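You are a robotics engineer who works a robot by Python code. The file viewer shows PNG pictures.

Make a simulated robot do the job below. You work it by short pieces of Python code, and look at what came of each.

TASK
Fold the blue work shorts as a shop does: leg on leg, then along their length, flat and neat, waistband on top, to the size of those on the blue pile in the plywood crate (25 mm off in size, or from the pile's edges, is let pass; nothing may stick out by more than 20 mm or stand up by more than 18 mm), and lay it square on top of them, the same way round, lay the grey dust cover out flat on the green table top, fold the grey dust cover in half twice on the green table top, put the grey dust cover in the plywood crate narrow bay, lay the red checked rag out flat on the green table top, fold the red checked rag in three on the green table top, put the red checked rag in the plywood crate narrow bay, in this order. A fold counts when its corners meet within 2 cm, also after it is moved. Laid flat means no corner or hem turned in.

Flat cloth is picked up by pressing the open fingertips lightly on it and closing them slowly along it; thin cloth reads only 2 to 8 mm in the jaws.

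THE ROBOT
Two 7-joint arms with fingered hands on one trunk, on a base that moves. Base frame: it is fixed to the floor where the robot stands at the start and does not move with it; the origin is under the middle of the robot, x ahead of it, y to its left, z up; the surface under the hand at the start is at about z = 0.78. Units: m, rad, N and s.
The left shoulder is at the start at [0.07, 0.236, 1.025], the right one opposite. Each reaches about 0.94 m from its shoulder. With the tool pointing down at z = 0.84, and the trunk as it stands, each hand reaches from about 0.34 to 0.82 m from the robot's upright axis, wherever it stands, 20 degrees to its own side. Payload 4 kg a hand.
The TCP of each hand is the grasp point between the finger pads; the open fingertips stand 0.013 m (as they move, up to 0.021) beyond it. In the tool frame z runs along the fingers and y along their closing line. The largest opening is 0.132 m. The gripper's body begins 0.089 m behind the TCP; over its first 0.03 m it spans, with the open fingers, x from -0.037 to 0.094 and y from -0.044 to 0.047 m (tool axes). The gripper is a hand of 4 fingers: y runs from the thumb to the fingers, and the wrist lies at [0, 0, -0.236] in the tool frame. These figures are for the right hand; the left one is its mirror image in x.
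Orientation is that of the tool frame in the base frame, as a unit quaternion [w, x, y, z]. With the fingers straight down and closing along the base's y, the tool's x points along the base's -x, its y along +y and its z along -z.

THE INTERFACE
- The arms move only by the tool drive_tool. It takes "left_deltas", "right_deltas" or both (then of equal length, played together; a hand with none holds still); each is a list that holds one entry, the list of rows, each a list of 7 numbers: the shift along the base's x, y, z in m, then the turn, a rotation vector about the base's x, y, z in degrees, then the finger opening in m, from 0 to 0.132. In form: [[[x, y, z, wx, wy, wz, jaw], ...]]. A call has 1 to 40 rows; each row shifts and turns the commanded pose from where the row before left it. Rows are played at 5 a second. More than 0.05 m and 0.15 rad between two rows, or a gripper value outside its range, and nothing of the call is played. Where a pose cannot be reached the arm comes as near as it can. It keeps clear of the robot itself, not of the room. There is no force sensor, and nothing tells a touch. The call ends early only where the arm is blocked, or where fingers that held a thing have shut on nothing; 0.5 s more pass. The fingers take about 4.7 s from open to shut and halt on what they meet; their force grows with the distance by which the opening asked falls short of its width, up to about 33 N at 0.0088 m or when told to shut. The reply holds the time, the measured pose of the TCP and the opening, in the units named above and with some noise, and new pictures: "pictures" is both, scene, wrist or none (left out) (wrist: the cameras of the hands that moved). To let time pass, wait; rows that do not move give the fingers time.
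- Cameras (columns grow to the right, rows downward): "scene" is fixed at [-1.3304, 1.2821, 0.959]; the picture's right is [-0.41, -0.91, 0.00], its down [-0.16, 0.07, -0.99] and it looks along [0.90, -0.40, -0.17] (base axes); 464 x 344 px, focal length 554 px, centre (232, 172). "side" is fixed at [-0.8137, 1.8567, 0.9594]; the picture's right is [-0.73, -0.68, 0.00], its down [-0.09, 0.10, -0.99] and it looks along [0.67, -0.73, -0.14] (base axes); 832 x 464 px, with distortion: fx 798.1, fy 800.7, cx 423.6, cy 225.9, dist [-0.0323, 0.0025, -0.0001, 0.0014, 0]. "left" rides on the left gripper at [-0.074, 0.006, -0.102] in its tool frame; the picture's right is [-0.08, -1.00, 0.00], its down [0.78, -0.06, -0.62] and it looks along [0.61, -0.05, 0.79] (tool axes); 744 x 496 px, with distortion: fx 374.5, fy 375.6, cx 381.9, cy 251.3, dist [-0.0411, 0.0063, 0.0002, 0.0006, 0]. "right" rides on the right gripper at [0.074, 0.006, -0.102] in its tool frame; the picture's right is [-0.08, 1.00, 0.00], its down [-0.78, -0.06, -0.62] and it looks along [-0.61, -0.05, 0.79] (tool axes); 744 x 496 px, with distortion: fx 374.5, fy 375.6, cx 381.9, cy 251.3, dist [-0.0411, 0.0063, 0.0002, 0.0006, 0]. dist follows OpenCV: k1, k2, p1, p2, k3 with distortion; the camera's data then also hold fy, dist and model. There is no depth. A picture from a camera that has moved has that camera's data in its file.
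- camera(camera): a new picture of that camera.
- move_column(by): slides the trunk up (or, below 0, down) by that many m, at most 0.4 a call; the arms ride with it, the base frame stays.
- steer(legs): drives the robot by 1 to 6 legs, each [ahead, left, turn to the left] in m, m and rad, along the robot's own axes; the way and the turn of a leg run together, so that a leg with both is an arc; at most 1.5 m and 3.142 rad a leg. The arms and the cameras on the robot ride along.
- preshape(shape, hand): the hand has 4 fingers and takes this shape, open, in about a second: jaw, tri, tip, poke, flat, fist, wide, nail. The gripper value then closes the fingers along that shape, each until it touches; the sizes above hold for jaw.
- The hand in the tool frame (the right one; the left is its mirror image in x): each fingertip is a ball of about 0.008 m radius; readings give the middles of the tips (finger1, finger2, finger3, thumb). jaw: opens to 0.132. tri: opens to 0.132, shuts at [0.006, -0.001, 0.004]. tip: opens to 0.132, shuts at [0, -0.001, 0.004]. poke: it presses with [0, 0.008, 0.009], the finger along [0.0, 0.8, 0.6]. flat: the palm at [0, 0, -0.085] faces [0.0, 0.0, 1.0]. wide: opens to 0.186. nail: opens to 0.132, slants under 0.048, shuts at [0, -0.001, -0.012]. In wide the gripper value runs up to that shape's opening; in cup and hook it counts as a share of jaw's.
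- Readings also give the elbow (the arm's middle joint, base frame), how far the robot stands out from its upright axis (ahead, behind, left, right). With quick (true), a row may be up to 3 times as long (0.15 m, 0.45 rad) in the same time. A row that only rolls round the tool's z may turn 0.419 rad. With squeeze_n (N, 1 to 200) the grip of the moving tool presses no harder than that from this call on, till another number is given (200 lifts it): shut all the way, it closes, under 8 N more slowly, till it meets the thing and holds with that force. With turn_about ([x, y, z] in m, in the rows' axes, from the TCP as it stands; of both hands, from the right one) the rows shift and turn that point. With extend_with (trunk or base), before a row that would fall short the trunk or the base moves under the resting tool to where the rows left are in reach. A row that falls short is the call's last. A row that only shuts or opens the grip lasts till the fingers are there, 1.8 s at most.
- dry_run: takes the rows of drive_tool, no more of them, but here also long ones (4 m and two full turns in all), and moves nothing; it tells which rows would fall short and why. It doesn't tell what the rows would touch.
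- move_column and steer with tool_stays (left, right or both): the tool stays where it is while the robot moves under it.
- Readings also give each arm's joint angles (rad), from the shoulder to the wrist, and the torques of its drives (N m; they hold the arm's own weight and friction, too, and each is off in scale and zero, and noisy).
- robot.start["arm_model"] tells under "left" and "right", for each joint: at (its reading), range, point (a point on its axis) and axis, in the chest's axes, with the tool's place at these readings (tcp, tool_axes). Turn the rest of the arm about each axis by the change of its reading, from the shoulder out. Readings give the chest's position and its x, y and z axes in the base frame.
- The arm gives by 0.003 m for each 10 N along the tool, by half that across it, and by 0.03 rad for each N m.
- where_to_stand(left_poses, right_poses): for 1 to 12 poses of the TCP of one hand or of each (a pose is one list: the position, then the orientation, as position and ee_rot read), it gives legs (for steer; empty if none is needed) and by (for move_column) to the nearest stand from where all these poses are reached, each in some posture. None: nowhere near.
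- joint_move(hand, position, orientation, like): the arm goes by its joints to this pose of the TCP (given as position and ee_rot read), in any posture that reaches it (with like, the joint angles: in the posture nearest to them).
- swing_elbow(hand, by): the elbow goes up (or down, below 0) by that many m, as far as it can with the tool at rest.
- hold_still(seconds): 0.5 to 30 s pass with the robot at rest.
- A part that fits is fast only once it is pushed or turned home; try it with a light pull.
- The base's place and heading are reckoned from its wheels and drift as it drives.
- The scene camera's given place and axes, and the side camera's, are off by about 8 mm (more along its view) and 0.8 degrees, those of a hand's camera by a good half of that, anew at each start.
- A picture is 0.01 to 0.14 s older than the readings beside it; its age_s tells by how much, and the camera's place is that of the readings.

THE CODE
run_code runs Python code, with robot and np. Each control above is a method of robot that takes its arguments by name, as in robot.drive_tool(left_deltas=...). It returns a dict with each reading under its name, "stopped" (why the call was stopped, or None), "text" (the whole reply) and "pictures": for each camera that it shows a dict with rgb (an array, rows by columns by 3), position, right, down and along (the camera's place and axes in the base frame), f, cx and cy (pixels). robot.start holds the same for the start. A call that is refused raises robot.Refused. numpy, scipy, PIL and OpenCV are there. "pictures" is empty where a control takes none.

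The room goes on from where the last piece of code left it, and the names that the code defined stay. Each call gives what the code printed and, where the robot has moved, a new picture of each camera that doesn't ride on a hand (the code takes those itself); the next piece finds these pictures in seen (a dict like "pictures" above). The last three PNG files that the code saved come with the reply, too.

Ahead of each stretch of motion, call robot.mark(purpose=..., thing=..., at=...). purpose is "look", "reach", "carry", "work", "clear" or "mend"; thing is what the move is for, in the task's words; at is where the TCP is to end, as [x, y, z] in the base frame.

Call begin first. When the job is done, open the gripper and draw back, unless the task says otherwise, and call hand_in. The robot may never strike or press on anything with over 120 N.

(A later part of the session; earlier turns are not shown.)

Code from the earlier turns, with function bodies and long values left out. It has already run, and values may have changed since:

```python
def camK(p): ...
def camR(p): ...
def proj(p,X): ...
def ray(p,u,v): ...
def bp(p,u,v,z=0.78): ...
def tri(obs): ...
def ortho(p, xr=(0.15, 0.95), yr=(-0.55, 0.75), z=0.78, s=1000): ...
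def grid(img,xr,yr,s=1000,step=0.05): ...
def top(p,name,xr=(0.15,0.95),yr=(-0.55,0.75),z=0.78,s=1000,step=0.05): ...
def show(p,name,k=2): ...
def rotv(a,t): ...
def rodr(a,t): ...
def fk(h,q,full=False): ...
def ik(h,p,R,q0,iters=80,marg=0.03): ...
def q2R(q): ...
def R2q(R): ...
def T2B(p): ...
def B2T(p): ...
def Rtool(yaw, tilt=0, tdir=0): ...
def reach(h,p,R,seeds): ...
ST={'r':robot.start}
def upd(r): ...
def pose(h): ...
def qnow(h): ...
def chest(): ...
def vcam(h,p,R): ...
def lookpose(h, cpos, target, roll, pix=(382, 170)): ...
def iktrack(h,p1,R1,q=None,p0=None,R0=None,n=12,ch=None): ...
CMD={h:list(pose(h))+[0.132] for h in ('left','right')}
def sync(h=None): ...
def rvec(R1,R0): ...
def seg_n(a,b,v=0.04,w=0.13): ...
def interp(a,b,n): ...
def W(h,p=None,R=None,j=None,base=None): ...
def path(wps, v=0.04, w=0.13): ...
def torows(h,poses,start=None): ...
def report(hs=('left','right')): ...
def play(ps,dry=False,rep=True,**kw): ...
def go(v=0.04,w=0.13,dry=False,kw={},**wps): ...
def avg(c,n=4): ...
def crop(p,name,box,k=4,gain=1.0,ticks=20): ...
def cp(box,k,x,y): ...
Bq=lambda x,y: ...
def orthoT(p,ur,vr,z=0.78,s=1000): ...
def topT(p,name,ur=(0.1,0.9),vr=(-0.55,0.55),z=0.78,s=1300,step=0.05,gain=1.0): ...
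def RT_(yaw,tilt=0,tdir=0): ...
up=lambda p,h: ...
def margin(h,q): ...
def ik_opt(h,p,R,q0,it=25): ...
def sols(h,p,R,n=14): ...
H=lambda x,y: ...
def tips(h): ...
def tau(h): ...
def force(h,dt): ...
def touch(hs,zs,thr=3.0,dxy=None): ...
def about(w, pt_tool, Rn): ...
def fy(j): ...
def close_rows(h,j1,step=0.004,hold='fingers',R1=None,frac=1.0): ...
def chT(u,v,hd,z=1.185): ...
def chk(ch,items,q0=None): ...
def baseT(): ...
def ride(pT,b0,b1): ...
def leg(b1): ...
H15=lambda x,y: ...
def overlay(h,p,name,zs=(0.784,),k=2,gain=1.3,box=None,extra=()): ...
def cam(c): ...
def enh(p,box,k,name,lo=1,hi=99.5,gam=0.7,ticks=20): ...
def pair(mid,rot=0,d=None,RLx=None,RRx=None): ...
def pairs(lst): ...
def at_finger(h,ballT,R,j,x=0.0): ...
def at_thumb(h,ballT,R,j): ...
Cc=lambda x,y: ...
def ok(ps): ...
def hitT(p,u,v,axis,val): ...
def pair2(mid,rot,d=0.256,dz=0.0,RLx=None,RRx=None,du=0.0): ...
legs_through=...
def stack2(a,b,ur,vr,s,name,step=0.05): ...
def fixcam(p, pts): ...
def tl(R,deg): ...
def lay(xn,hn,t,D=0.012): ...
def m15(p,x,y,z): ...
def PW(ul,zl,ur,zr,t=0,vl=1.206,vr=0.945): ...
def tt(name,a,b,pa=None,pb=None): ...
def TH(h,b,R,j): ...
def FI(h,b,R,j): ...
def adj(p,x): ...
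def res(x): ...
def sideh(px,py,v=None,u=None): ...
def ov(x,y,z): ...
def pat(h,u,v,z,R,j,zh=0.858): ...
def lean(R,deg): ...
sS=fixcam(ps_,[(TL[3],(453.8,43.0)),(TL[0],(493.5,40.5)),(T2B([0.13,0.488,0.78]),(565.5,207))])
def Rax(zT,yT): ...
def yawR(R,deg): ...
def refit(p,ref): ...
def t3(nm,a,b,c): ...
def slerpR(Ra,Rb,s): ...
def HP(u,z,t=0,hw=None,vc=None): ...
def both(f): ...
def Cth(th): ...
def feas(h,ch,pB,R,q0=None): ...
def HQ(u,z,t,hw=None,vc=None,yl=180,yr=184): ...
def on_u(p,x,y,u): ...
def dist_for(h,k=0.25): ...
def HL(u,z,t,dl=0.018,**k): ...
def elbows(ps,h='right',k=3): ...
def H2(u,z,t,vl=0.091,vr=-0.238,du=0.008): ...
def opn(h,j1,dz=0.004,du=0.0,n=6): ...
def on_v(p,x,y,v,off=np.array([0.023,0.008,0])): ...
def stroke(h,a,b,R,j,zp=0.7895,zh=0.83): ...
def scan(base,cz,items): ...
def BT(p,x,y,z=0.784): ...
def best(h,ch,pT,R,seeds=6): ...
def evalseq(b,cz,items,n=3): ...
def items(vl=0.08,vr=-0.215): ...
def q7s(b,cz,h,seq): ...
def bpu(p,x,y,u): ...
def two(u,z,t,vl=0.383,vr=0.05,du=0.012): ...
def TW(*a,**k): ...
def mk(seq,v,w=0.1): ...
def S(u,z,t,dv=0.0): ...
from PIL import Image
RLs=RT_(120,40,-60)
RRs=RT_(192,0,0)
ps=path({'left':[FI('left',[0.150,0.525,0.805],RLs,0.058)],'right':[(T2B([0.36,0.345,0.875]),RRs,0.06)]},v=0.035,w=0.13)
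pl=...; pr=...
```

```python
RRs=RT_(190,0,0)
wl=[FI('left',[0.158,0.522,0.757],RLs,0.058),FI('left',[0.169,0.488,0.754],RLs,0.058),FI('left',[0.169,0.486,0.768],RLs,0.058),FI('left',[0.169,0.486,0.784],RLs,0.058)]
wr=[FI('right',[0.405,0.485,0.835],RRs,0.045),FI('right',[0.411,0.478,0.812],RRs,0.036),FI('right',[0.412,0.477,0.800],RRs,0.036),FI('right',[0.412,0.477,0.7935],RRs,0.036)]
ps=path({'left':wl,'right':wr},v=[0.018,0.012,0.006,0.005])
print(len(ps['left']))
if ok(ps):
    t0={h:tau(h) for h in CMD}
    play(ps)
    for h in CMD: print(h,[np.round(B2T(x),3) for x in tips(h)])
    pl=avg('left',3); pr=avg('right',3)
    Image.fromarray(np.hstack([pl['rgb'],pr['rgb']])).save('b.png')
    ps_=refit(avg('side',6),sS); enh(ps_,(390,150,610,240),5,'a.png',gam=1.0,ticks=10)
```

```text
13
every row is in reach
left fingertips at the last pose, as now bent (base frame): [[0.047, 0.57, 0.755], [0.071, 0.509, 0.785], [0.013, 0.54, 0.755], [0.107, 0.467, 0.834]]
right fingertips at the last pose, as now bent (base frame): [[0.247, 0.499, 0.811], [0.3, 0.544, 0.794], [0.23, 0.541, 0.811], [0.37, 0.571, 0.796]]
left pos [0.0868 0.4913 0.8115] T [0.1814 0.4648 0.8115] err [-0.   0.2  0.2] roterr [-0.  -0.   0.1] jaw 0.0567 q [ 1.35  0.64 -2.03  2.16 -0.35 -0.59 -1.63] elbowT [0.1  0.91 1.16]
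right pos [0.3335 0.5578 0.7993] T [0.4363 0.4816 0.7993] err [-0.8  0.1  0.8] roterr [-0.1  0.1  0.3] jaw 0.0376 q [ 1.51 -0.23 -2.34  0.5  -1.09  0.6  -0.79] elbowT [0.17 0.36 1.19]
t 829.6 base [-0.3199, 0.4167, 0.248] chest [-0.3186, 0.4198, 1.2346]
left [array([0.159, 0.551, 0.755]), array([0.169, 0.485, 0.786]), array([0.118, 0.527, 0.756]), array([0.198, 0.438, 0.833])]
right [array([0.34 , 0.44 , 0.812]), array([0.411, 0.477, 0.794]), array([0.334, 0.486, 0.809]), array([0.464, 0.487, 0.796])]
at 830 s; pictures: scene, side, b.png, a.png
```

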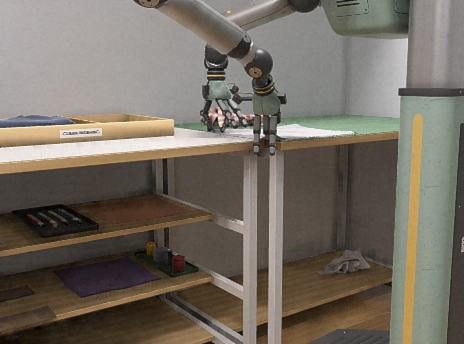

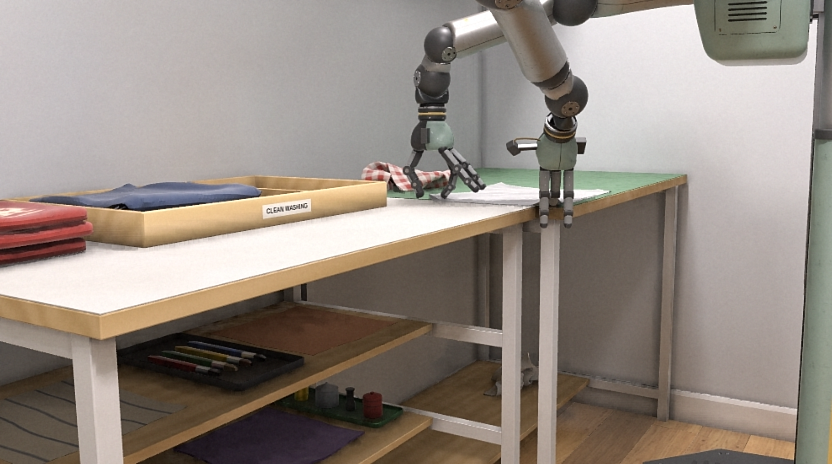

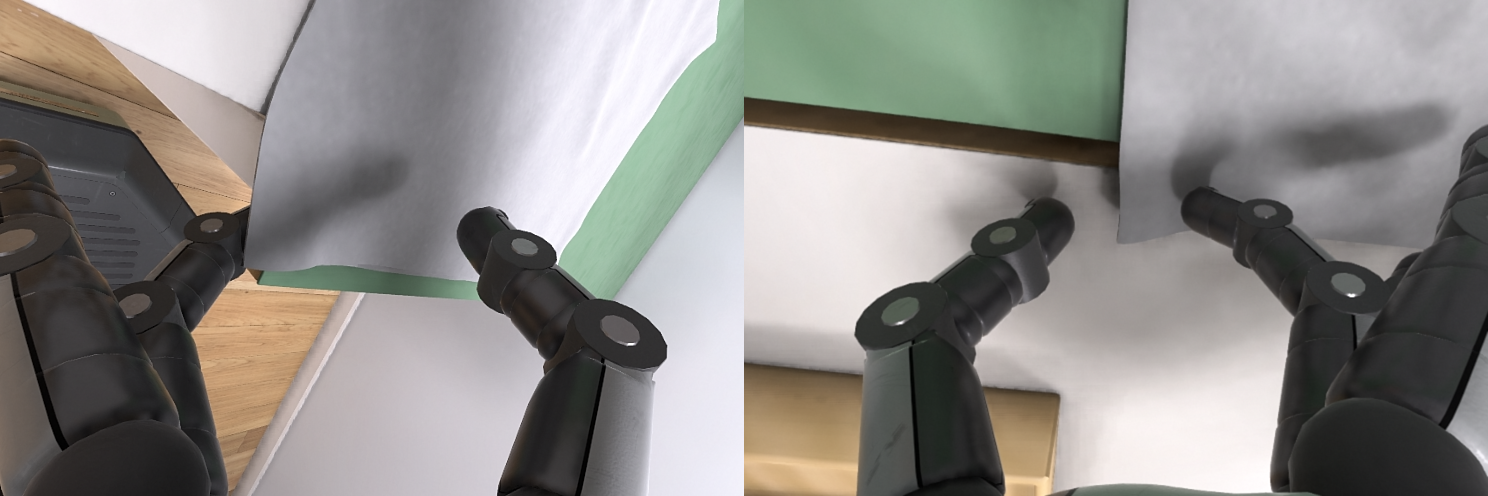

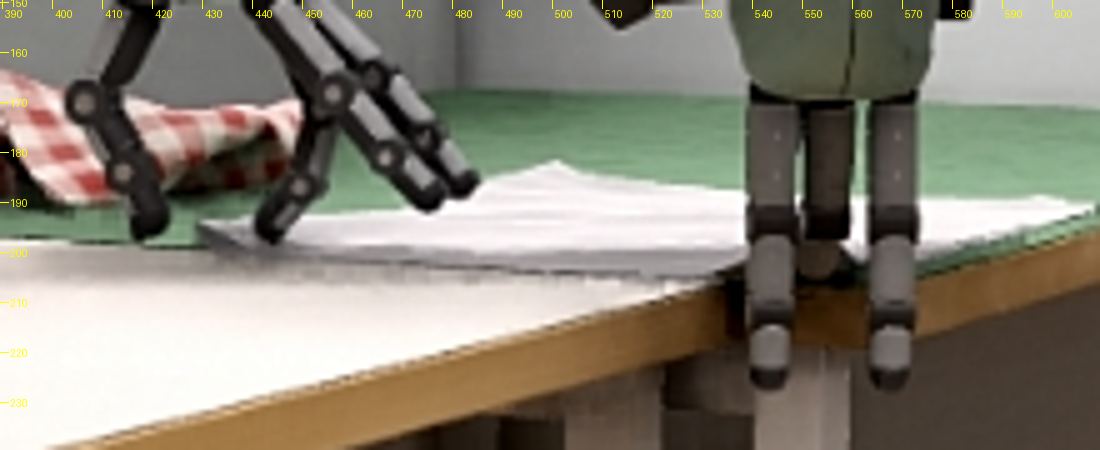

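```python
cl=close_rows('left',0,0.005,hold='fingers')
p,R,j=CMD['right']
CMDr=list(CMD['right']); CMD['right']=[p+np.array([0,0,-0.002])+T2B([0.001,0,0]),R,j]
cr=close_rows('right',0,0.0036,hold='fingers'); CMD['right']=CMDr
n=max(len(cl),len(cr)); cr=[cr[0]]*0+cr+[cr[-1]]*(n-len(cr)); cl=cl+[cl[-1]]*(n-len(cl))
ps={'left':cl+[cl[-1]],'right':cr+[cr[-1]]}
t0={h:tau(h) for h in CMD}
play(ps)
for h in CMD: print(h,[np.round(B2T(x),3) for x in tips(h)],np.round(force(h,tau(h)-t0[h]),1))
pl=avg('left',3); pr=avg('right',3)
Image.fromarray(np.hstack([pl['rgb'],pr['rgb']])).save('b.png')
ps_=refit(avg('side',6),sS); enh(ps_,(400,165,480,215),12,'a.png',gam=0.8,ticks=10)
enh(pr,(300,130,470,300),5,'c.png',gam=0.7)
```

```text
left pos [0.0728 0.508  0.793 ] T [0.1709 0.4839 0.793 ] err [0.6 0.2 0.3] roterr [-0.1 -0.1  0.2] jaw 0.0083 q [ 1.31  0.7  -2.06  2.17 -0.27 -0.58 -1.74] elbowT [0.08 0.93 1.15]
right pos [0.3182 0.5504 0.7967] T [0.4199 0.4774 0.7967] err [-0.3 -1.   0.2] roterr [-0.2 -0.   0. ] jaw 0.0056 q [ 1.54 -0.12 -2.2   0.71 -1.11  0.43 -0.75] elbowT [0.18 0.33 1.21]
t 833.4 base [-0.3199, 0.4167, 0.248] chest [-0.3188, 0.4198, 1.2346]
left [array([0.156, 0.556, 0.737]), array([0.164, 0.494, 0.779]), array([0.115, 0.533, 0.736]), array([0.172, 0.482, 0.791])] [ 2.5 -3.6 -0.7]
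right [array([0.341, 0.44 , 0.795]), array([0.414, 0.476, 0.793]), array([0.337, 0.486, 0.794]), array([0.43 , 0.48 , 0.795])] [ 0.8 -1.  -0.3]
at 833 s; pictures: scene, side, b.png, a.png, c.png
```

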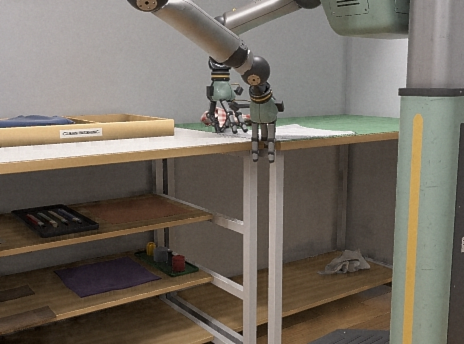

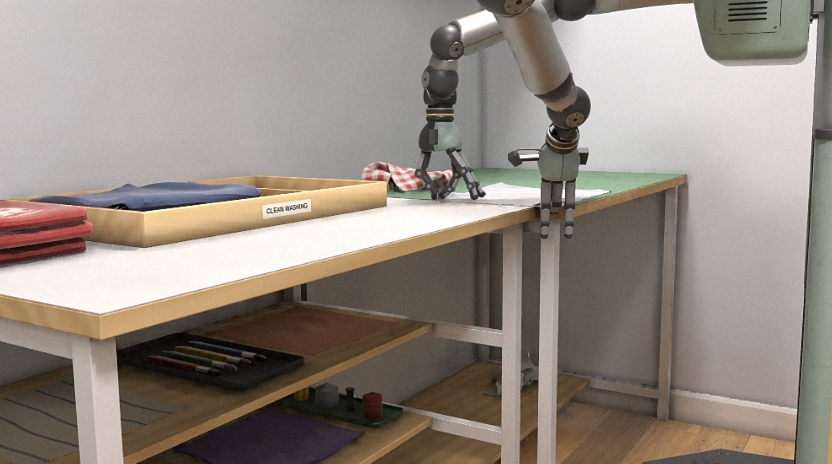

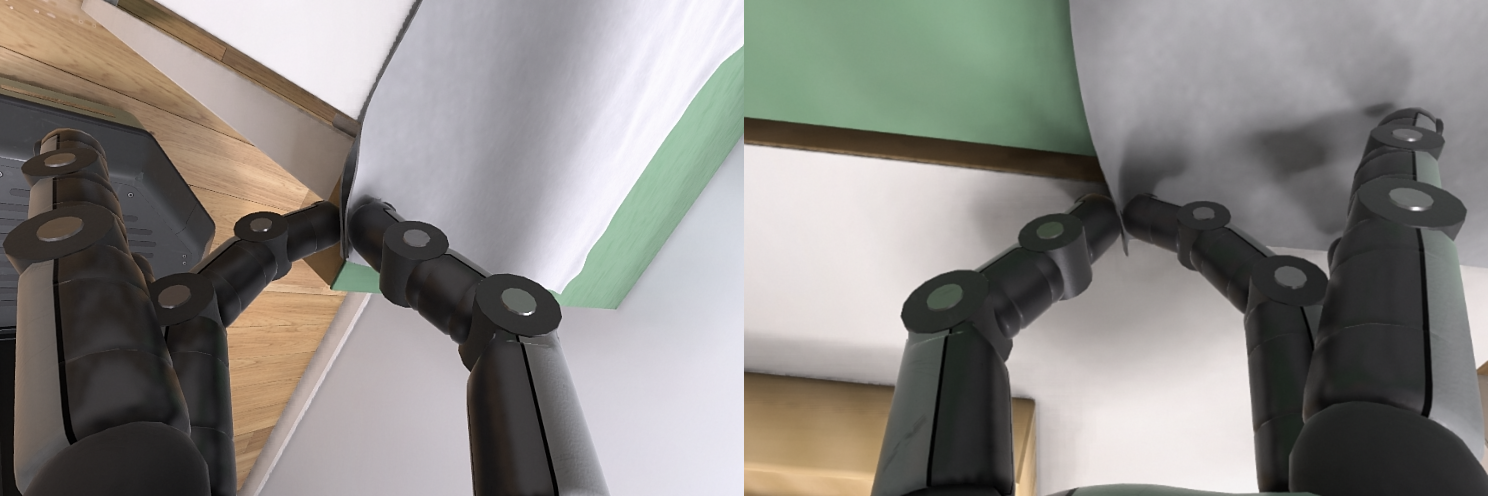

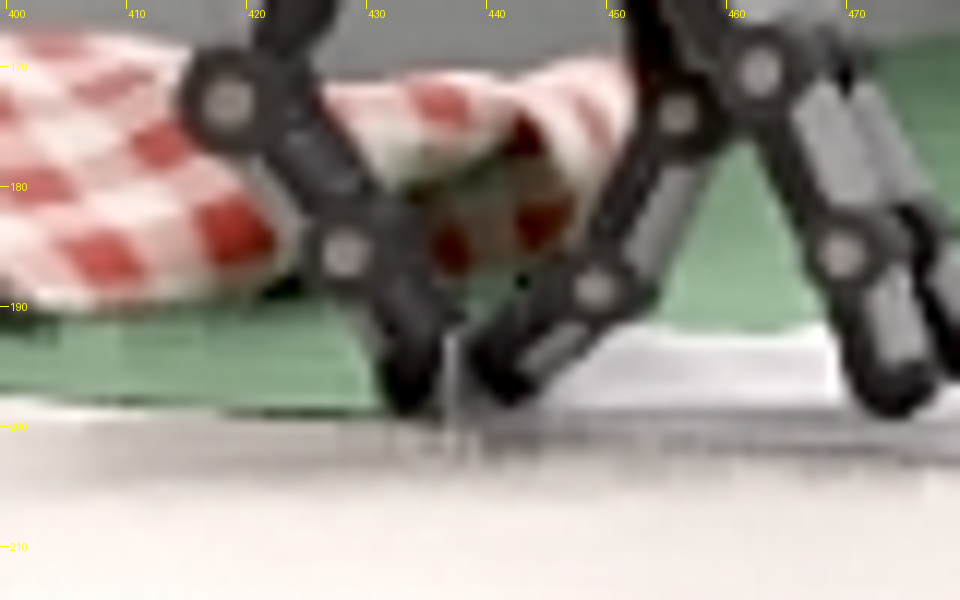

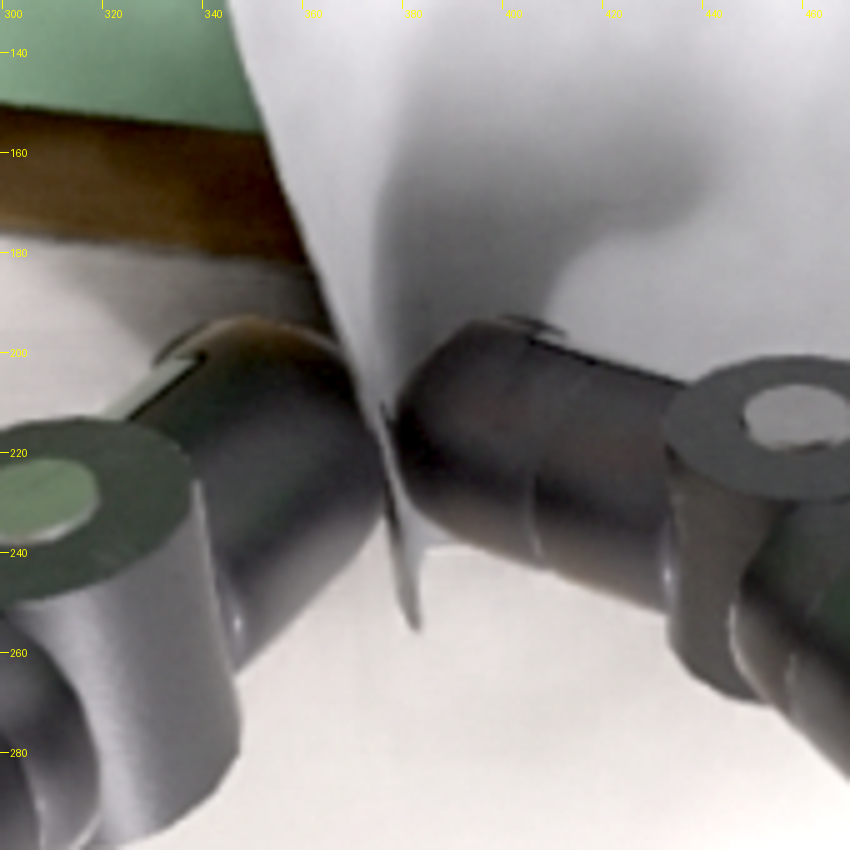

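```python
pl=avg('left',8)
enh(pl,(290,110,420,300),6,'a.png',gam=0.6,ticks=10)
print(ST['r']['left_fingertips'],ST['r']['right_fingertips'])
```

```text
[[-0.0233, 0.0898, -0.002], [0.0004, 0.0183, 0.0027], [0.0235, 0.0903, -0.0021], [0.0, -0.0002, 0.0023]] [[0.0228, 0.0837, 0.0016], [0.0, 0.0062, 0.0034], [-0.0226, 0.08, 0.0031], [-0.0007, -0.0103, 0.002]]
at 833 s; pictures: a.png
```

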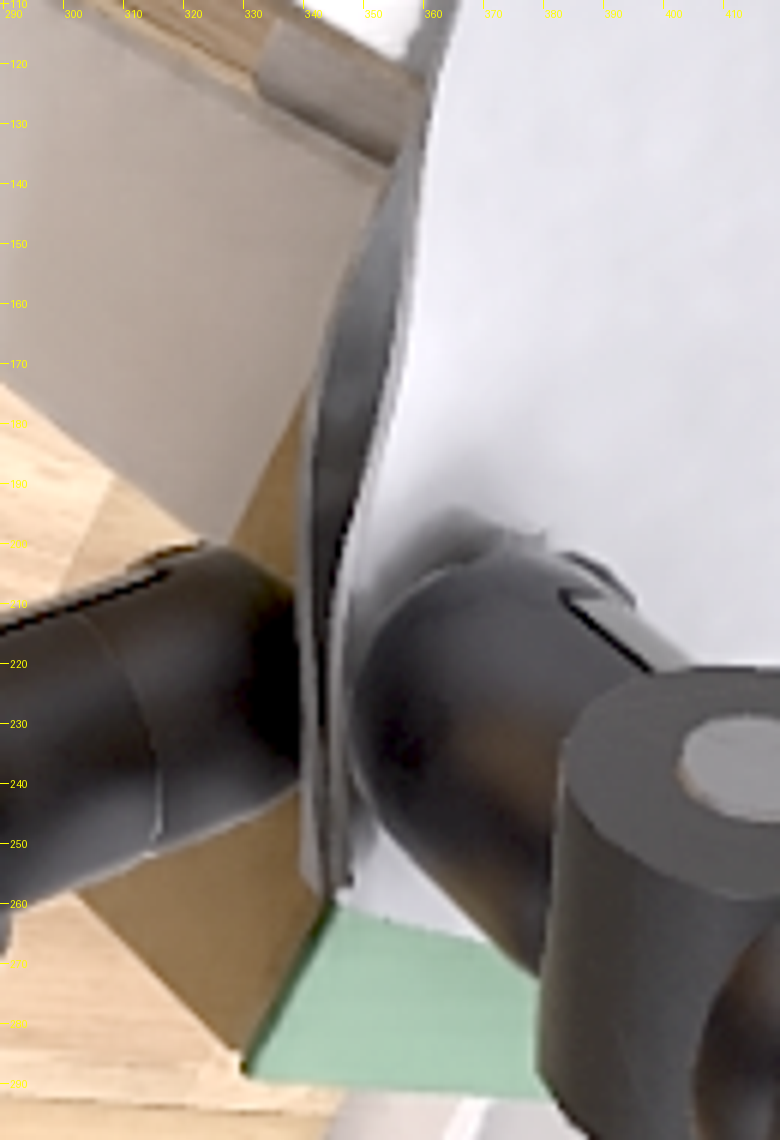

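```python
def cpt(h):
    t=ST['r'][h+'_fingertips']; return (np.array(t[1])+np.array(t[3]))/2
OFF={h:cpt(h) for h in CMD}; print(OFF)
def CP(h,c,R,j=0.0): return (T2B(c)-R@OFF[h],R,j)
wl=[CP('left',[0.167,0.482,0.812],RT_(119,36,-58)),CP('left',[0.166,0.435,0.868],RT_(114,25,-45)),CP('left',[0.166,0.382,0.918],RT_(109,20,-20)),CP('left',[0.166,0.335,0.935],RT_(105,18,0))]
wr=[CP('right',[0.423,0.472,0.815],RT_(194,0,0)),CP('right',[0.424,0.428,0.868],RT_(218,0,0)),CP('right',[0.424,0.376,0.918],RT_(246,0,0)),CP('right',[0.424,0.33,0.935],RT_(270,0,0))]
ps=path({'left':wl,'right':wr},v=[0.008,0.016,0.016,0.014],w=0.1)
print(len(ps['left']))
if ok(ps):
    robot.mark(purpose='work',thing='grey dust cover',at=[float(x) for x in T2B([0.166,0.15,0.80])])
    play(ps)
    print({h:cpt(h) for h in CMD})
    pl=avg('left',3); pr=avg('right',3)
    Image.fromarray(np.hstack([pl['rgb'],pr['rgb']])).save('b.png')
    ps_=refit(avg('side',6),sS); enh(ps_,(400,90,640,230),5,'a.png',gam=0.9,ticks=10)
```

```text
{'left': array([0.0002, 0.0091, 0.0025]), 'right': array([-0.0003, -0.0021,  0.0027])}
19
every row is in reach
left fingertips at the last pose, as now bent (base frame): [[0.081, 0.443, 0.94], [0.094, 0.368, 0.934], [0.042, 0.423, 0.926], [0.101, 0.352, 0.936]]
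right fingertips at the last pose, as now bent (base frame): [[0.39, 0.326, 0.936], [0.352, 0.398, 0.935], [0.344, 0.321, 0.935], [0.349, 0.414, 0.936]]
left pos [0.1007 0.3511 0.9381] T [0.1675 0.3246 0.9381] err [ 0.3 -1.7 -0.1] roterr [-0.1 -0.3  0.1] jaw 0.0077 q [ 1.95 -0.35 -1.83  1.74 -1.27 -0.   -0.84] elbowT [0.13 0.58 1.34]
right pos [0.3511 0.4036 0.9381] T [0.4234 0.327  0.9381] err [-0.8 -1.1  0.4] roterr [ 0.2  0.3 -0.3] jaw 0.0056 q [ 1.9   0.3  -2.21  1.21 -1.17  0.48 -2.18] elbowT [0.18 0.18 1.33]
t 838.5 base [-0.3199, 0.4167, 0.248] chest [-0.318, 0.4175, 1.2356]
{'left': array([0.0003, 0.0095, 0.0022]), 'right': array([-0.0003, -0.0021,  0.0027])}
at 839 s; pictures: scene, side, b.png, a.png
```

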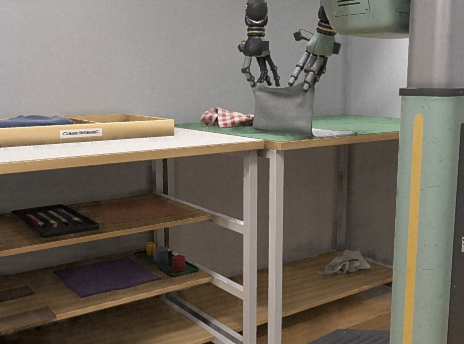

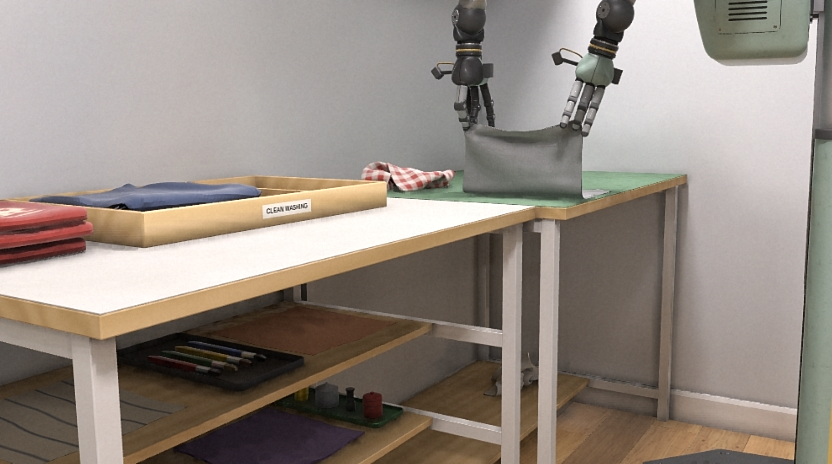

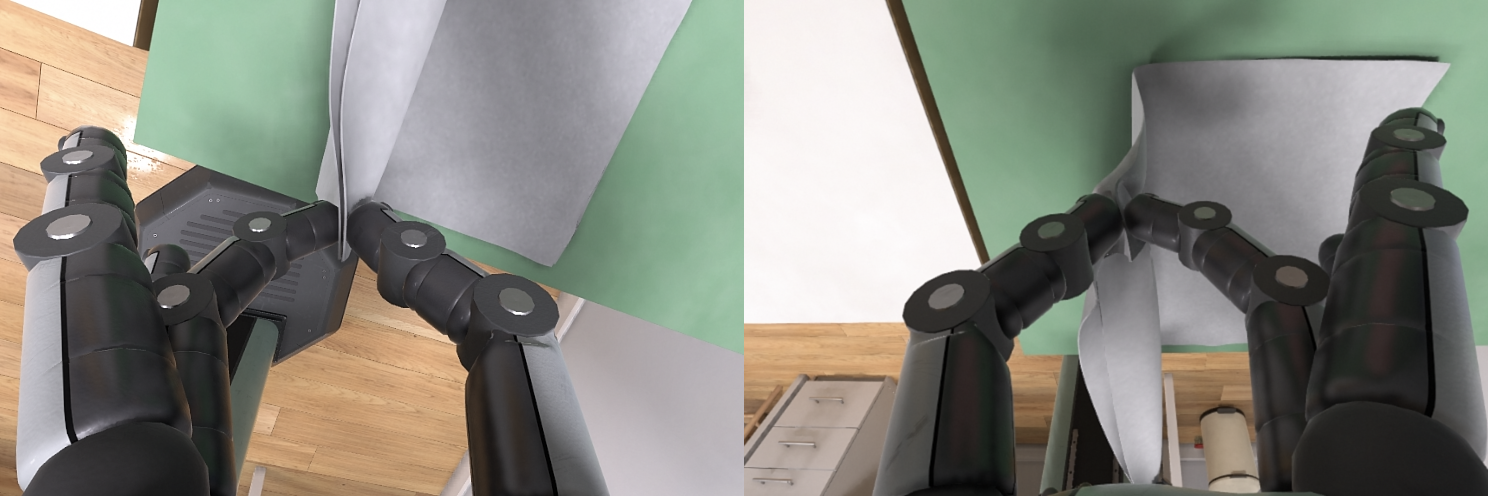

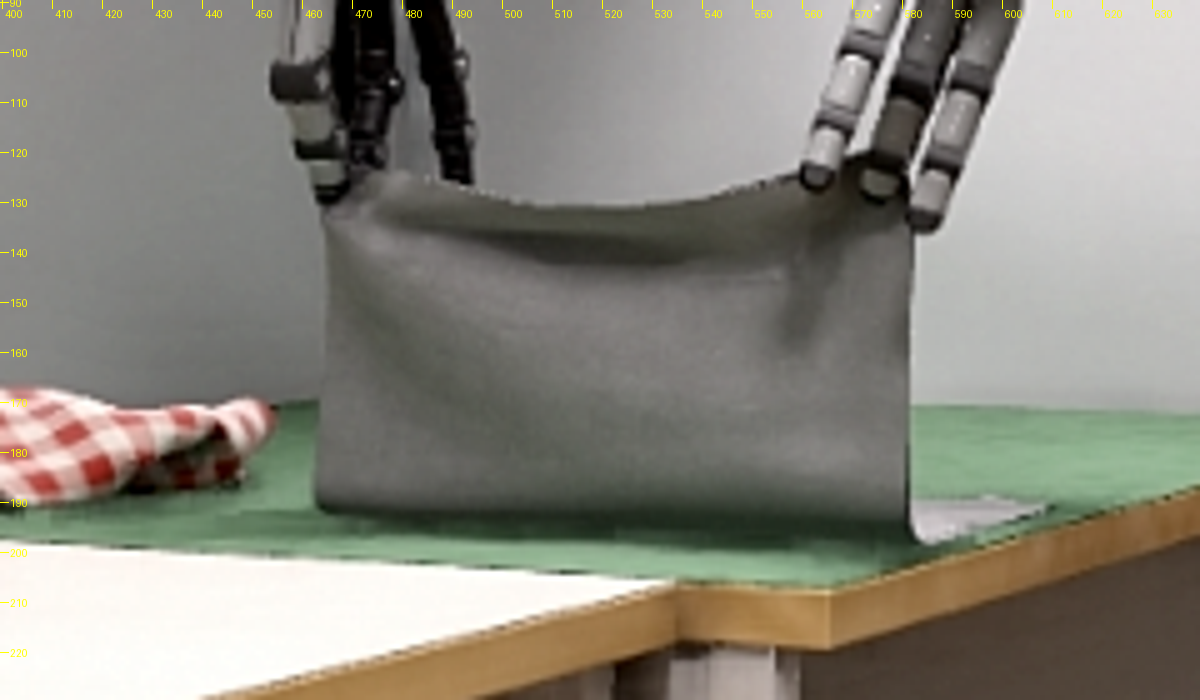

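```python
pr=avg('right',6); enh(pr,(310,40,470,320),4,'a.png',gam=0.8)
print('far-right',BT(pr,706,63,0.79),BT(pr,706,63,0.795),'near-right',BT(pl,553,266,0.783),BT(pl,574,243,0.783),'far edge',BT(pr,500,61,0.786))
for base,cz in [((-0.23,0.27,0),1.235),((-0.23,0.25,5),1.235),((-0.23,0.24,0),1.235),((-0.24,0.2,12),1.235),((-0.22,0.26,-4),1.235)]:
    scan(base,cz,{'left':[([0.168,0.325,0.938],RT_(105,18,0)),([0.166,0.24,0.88],RT_(100,18,20)),([0.163,0.145,0.80],RT_(97,22,40)),([0.163,0.145,0.80],RT_(97,22,10)),([0.163,0.12,0.82],RT_(97,22,40))],
      'right':[([0.424,0.327,0.938],RT_(270,0,0)),([0.424,0.24,0.88],RT_(290,10,90)),([0.424,0.15,0.80],RT_(305,15,90))]})
```

```text
far-right [0.428 0.121 0.79 ] [0.43  0.125 0.795] near-right [0.138 0.141 0.783] [0.162 0.133 0.783] far edge [0.437 0.251 0.786]
(-0.23, 0.27, 0) 1.235 
    l ['0.000/0.16', '0.000/0.22', '0.024/0.03', '0.000/0.03', '0.038/0.03']
    r ['0.001/0.03/0.18', '0.000/0.39/0.04', '0.000/0.25/-0.03']
(-0.23, 0.25, 5) 1.235 
    l ['0.000/0.19', '0.000/0.21', '0.030/0.03', '0.000/0.03', '0.044/0.03']
    r ['0.000/0.13/0.16', '0.000/0.42/0.01', '0.000/0.28/-0.06']
(-0.23, 0.24, 0) 1.235 
    l ['0.000/0.11', '0.000/0.29', '0.008/0.03', '0.000/0.08', '0.022/0.03']
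    r ['0.015/0.03/0.15', '0.000/0.38/0.03', '0.000/0.28/-0.05']
(-0.24, 0.2, 12) 1.235 
    l ['0.000/0.25', '0.000/0.25', '0.022/0.03', '0.000/0.05', '0.036/0.03']
    r ['0.000/0.13/0.15', '0.000/0.44/-0.00', '0.000/0.33/-0.09']
(-0.22, 0.26, -4) 1.235 
    l ['0.000/0.06', '0.000/0.28', '0.008/0.03', '0.000/0.07', '0.021/0.03']
    r ['0.020/0.03/0.14', '0.000/0.34/0.04', '0.000/0.27/-0.03']
at 839 s; pictures: a.png
```

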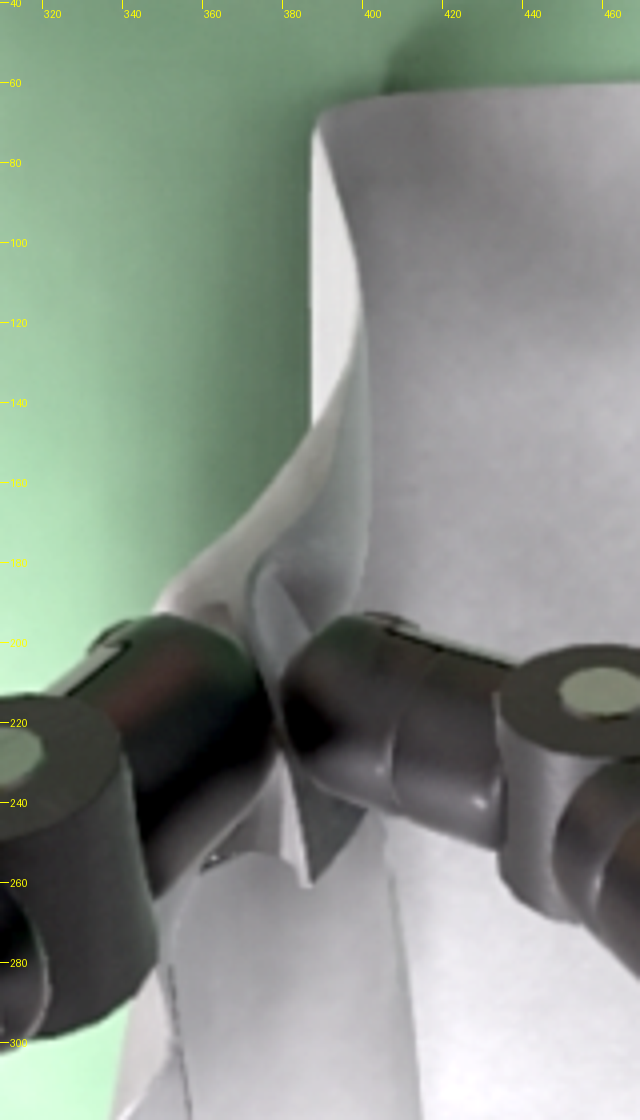

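```python
Lp=CP('left',[0.165,0.318,0.932],RT_(103,20,0)); Rp=CP('right',[0.426,0.312,0.932],RT_(292,11,80))
for base in [(-0.25,0.215,5),(-0.25,0.19,8)]:
    scan(base,1.235,{'left':[(B2T(Lp[0]),Lp[1]),([0.166,0.24,0.88],RT_(100,20,15)),([0.160,0.145,0.805],RT_(97,22,30)),([0.160,0.13,0.83],RT_(97,22,30))],
      'right':[(B2T(Rp[0]),Rp[1]),([0.424,0.24,0.88],RT_(315,10,80)),([0.424,0.15,0.805],RT_(335,10,60))]})
ps=path({'left':[Lp],'right':[Rp]},v=0.012,w=0.1); print(len(ps['left'])); ok(ps)
```

```text
(-0.25, 0.215, 5) 1.235 
    l ['0.000/0.20', '0.000/0.31', '0.000/0.03', '0.006/0.03']
    r ['0.000/0.26/0.09', '0.000/0.27/0.03', '0.000/0.03/-0.02']
(-0.25, 0.19, 8) 1.235 
    l ['0.000/0.20', '0.000/0.34', '0.000/0.03', '0.001/0.03']
    r ['0.000/0.28/0.08', '0.000/0.29/0.01', '0.000/0.04/-0.04']
5
every row is in reach
left fingertips at the last pose, as now bent (base frame): [[0.088, 0.423, 0.936], [0.096, 0.352, 0.931], [0.053, 0.397, 0.918], [0.102, 0.336, 0.934]]
right fingertips at the last pose, as now bent (base frame): [[0.422, 0.33, 0.921], [0.36, 0.382, 0.931], [0.381, 0.311, 0.916], [0.351, 0.396, 0.934]]
at 839 s; pictures: scene, side
```

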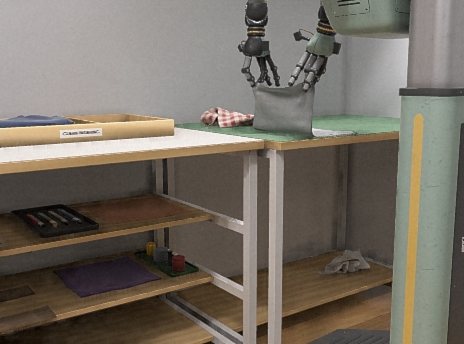

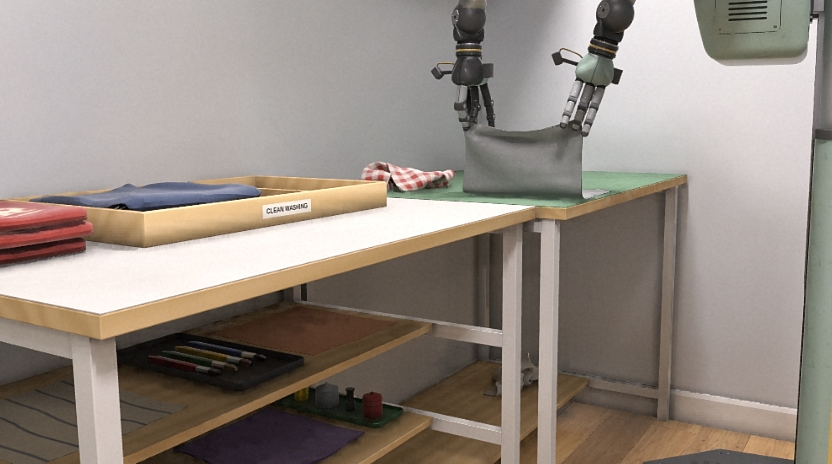

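```python
for base in [(-0.255,0.17,7)]:
    scan(base,1.235,{'left':[(B2T(Lp[0]),Lp[1]),([0.166,0.24,0.88],RT_(100,20,15)),([0.160,0.145,0.805],RT_(97,22,30)),([0.160,0.13,0.83],RT_(97,22,30))],
      'right':[(B2T(Rp[0]),Rp[1]),([0.424,0.24,0.88],RT_(315,10,80)),([0.424,0.15,0.805],RT_(328,10,60))]})
play(ps,rep=False)
r=upd(robot.steer(legs=legs_through([(-0.255,0.175,7)]),tool_stays='both')); print(r['stopped']); sync()
for h in CMD: CMD[h][2]=0.0
report(); print(baseT())
pl=avg('left',3); pr=avg('right',3)
Image.fromarray(np.hstack([pl['rgb'],pr['rgb']])).save('b.png')
```

```text
(-0.255, 0.17, 7) 1.235 
    l ['0.000/0.18', '0.000/0.35', '0.000/0.07', '0.000/0.04']
    r ['0.000/0.15/0.09', '0.000/0.26/0.02', '0.000/0.12/-0.05']
None
left pos [0.1012 0.3359 0.935 ] T [0.1651 0.3096 0.935 ] err [0. 0. 0.] roterr [0. 0. 0.] jaw 0.0077 q [ 1.92  0.41 -1.94  2.32 -1.26 -0.26 -1.17] elbowT [0.08 0.57 1.34]
right pos [0.3567 0.3879 0.9354] T [0.4258 0.3105 0.9354] err [0. 0. 0.] roterr [0. 0. 0.] jaw 0.0056 q [ 1.76 -0.21 -2.26  0.66 -0.99  0.74 -2.32] elbowT [0.16 0.09 1.28]
t 847.9 base [-0.2873, 0.1202, 0.322] chest [-0.285, 0.1237, 1.2355]
(np.float64(-0.2552366396429852), np.float64(0.17714668437133357), np.float64(7.120454570887894))
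at 848 s; pictures: scene, side, b.png
```

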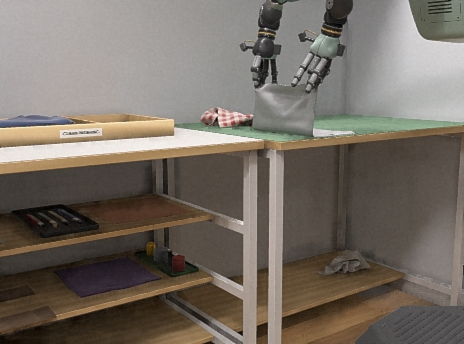

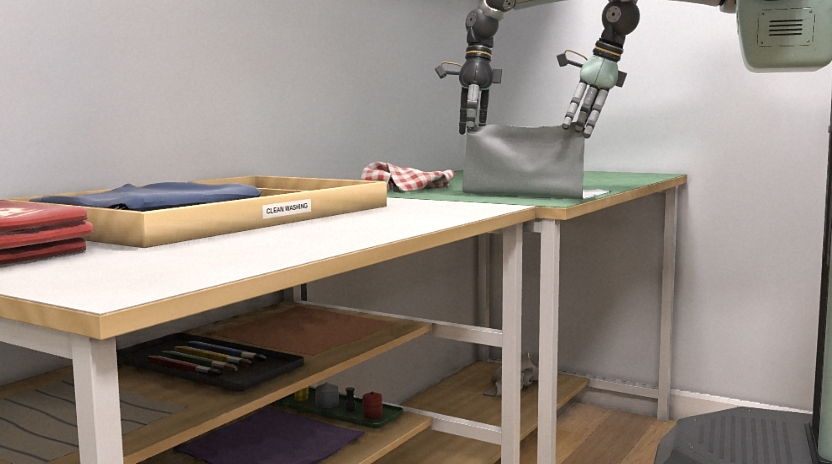

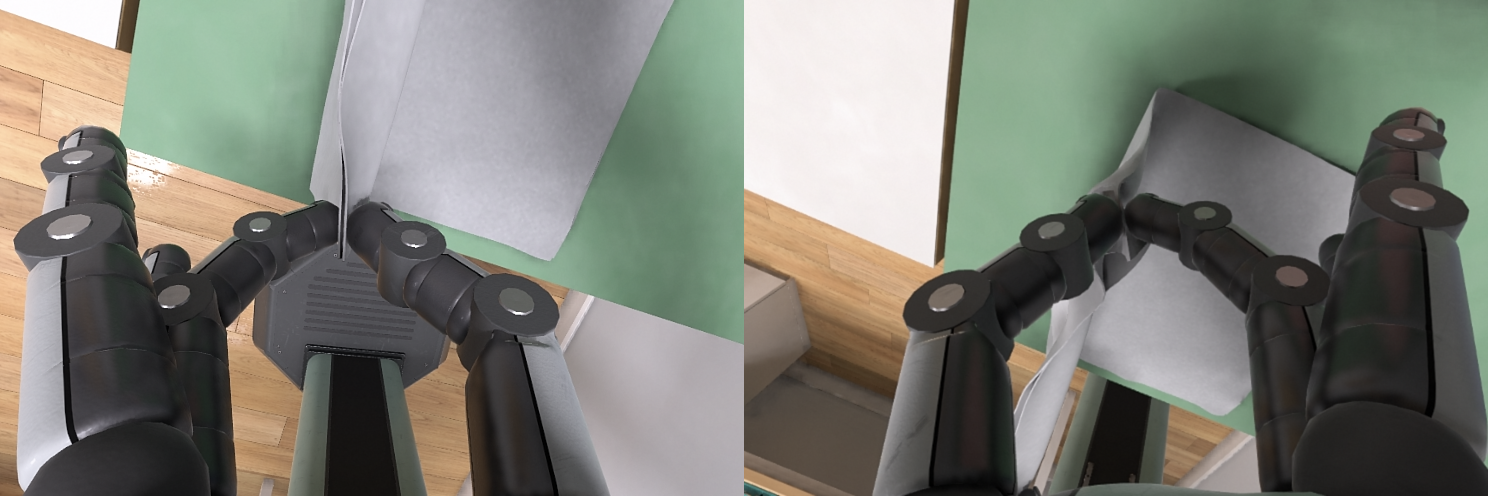

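```python
wl=[CP('left',[0.162,0.255,0.892],RT_(100,20,15)),CP('left',[0.159,0.185,0.832],RT_(97,22,30))]
wr=[CP('right',[0.422,0.25,0.892],RT_(312,10,80)),CP('right',[0.419,0.183,0.832],RT_(326,10,65))]
ps=path({'left':wl,'right':wr},v=[0.014,0.012],w=0.1)
if ok(ps):
    play(ps)
    pl=avg('left',3); pr=avg('right',3)
    Image.fromarray(np.hstack([pl['rgb'],pr['rgb']])).save('b.png')
    ps_=refit(avg('side',6),sS); enh(ps_,(440,130,640,220),6,'a.png',gam=0.9,ticks=10)
```

```text
every row is in reach
left fingertips at the last pose, as now bent (base frame): [[0.114, 0.288, 0.854], [0.117, 0.22, 0.833], [0.077, 0.269, 0.833], [0.122, 0.203, 0.833]]
right fingertips at the last pose, as now bent (base frame): [[0.463, 0.248, 0.834], [0.383, 0.258, 0.831], [0.44, 0.209, 0.824], [0.367, 0.264, 0.833]]
left pos [0.1221 0.2009 0.833 ] T [0.1591 0.1731 0.833 ] err [-0.1 -2.7 -0.1] roterr [-0.  -0.2 -0. ] jaw 0.0077 q [ 1.78 -0.28 -2.1   1.84 -1.26 -0.19 -1.04] elbowT [0.11 0.33 1.29]
right pos [0.3766 0.2587 0.8346] T [0.42   0.1799 0.8346] err [-0.3 -1.9 -0.1] roterr [0.1 0.1 0.2] jaw 0.0056 q [ 1.76  0.13 -2.38  1.14 -0.7   0.45 -2.81] elbowT [ 0.18 -0.03  1.28]
t 851.2 base [-0.2873, 0.1203, 0.322] chest [-0.2846, 0.1215, 1.2347]
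at 851 s; pictures: scene, side, b.png, a.png
```

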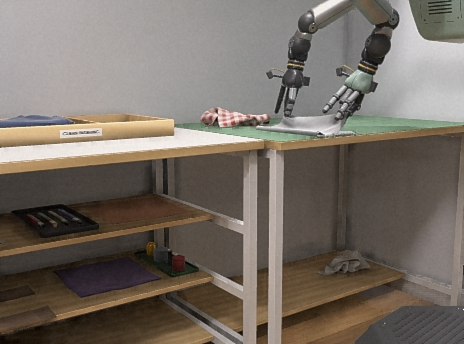

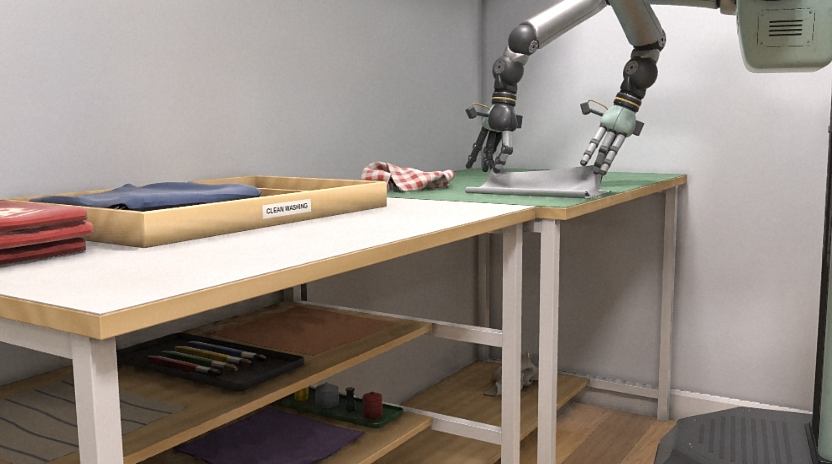

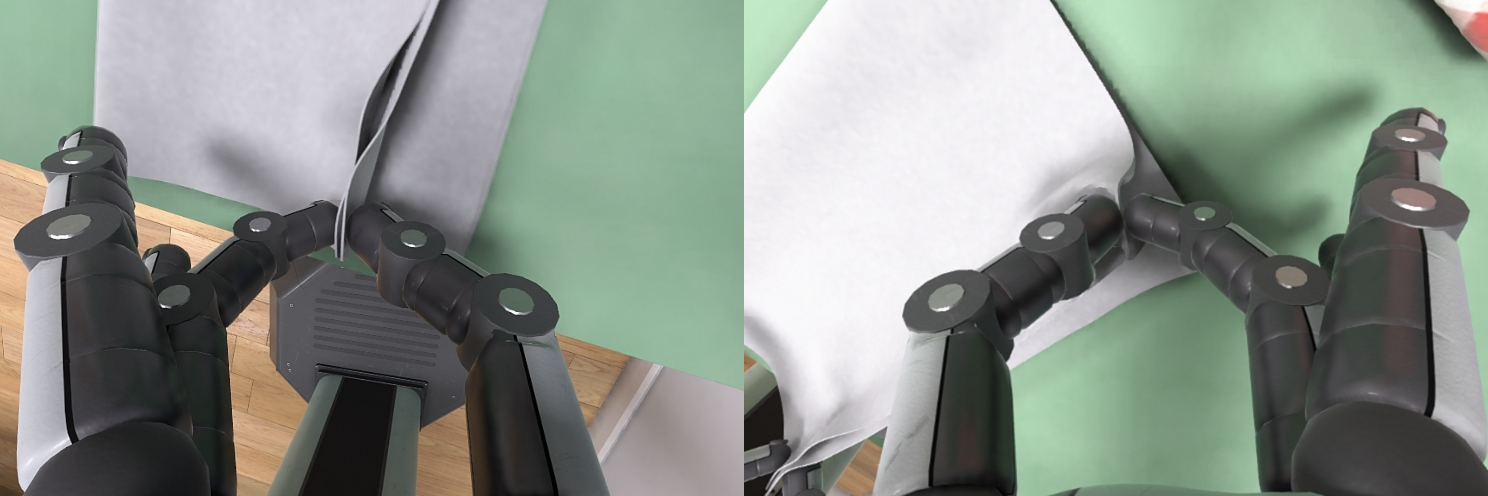

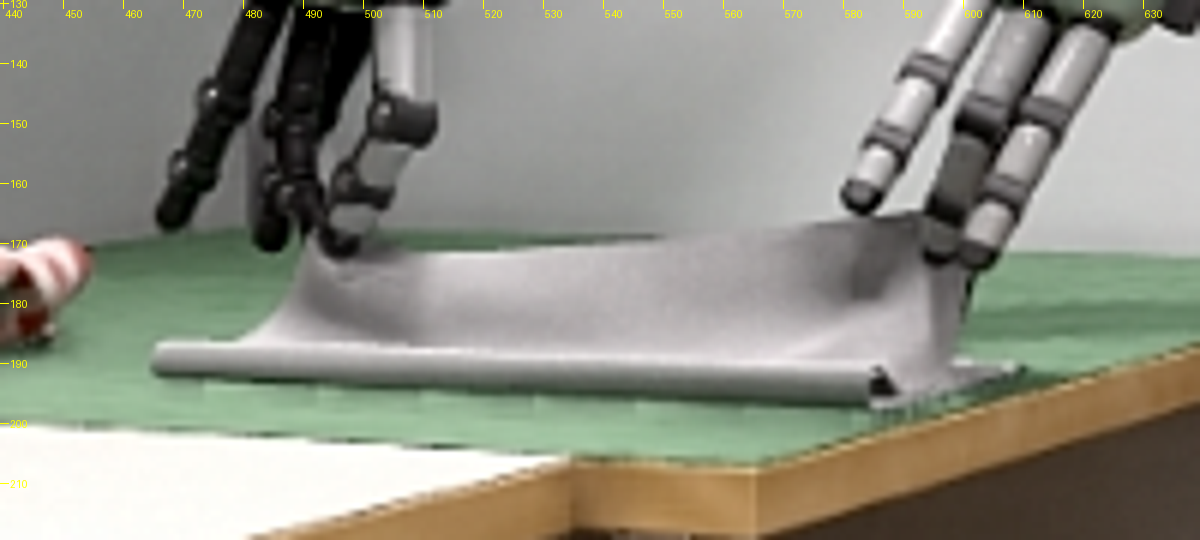

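```python
pl=avg('left',6); pr=avg('right',6)
enh(pr,(300,90,480,320),5,'a.png',gam=1.0); enh(pl,(300,150,500,290),5,'b.png',gam=0.8)
print('low right edge',BT(pl,547,0,0.783),BT(pl,510,130,0.783),BT(pl,473,240,0.783),'hem upper',BT(pl,135,178,0.79),BT(pl,240,210,0.79),'fold2',BT(pl,96,50,0.79))
print('far',BT(pr,310,0,0.79),BT(pr,410,160,0.787),BT(pr,440,205,0.79),'corner',BT(pr,455,268,0.79),'right edge',BT(pr,400,292,0.785),BT(pr,300,352,0.783),'fold2',BT(pr,85,0,0.79),BT(pr,0,112,0.79))
for h in CMD: print(h,[np.round(B2T(x),3) for x in tips(h)])
```

```text
low right edge [0.252 0.133 0.783] [0.203 0.132 0.783] [0.153 0.133 0.783] hem upper [0.144 0.296 0.79 ] [0.142 0.242 0.79 ] fold2 [0.197 0.316 0.79 ]
far [0.44  0.251 0.79 ] [0.433 0.181 0.787] [0.432 0.157 0.79 ] corner [0.42  0.125 0.79 ] right edge [0.387 0.127 0.785] [0.312 0.127 0.783] fold2 [0.373 0.306 0.79 ] [0.305 0.309 0.79 ]
left [array([0.168, 0.259, 0.853]), array([0.157, 0.192, 0.833]), array([0.128, 0.248, 0.834]), array([0.16 , 0.173, 0.832])]
right [array([0.503, 0.152, 0.835]), array([0.425, 0.177, 0.831]), array([0.473, 0.118, 0.824]), array([0.411, 0.185, 0.833])]
at 851 s; pictures: a.png, b.png
```

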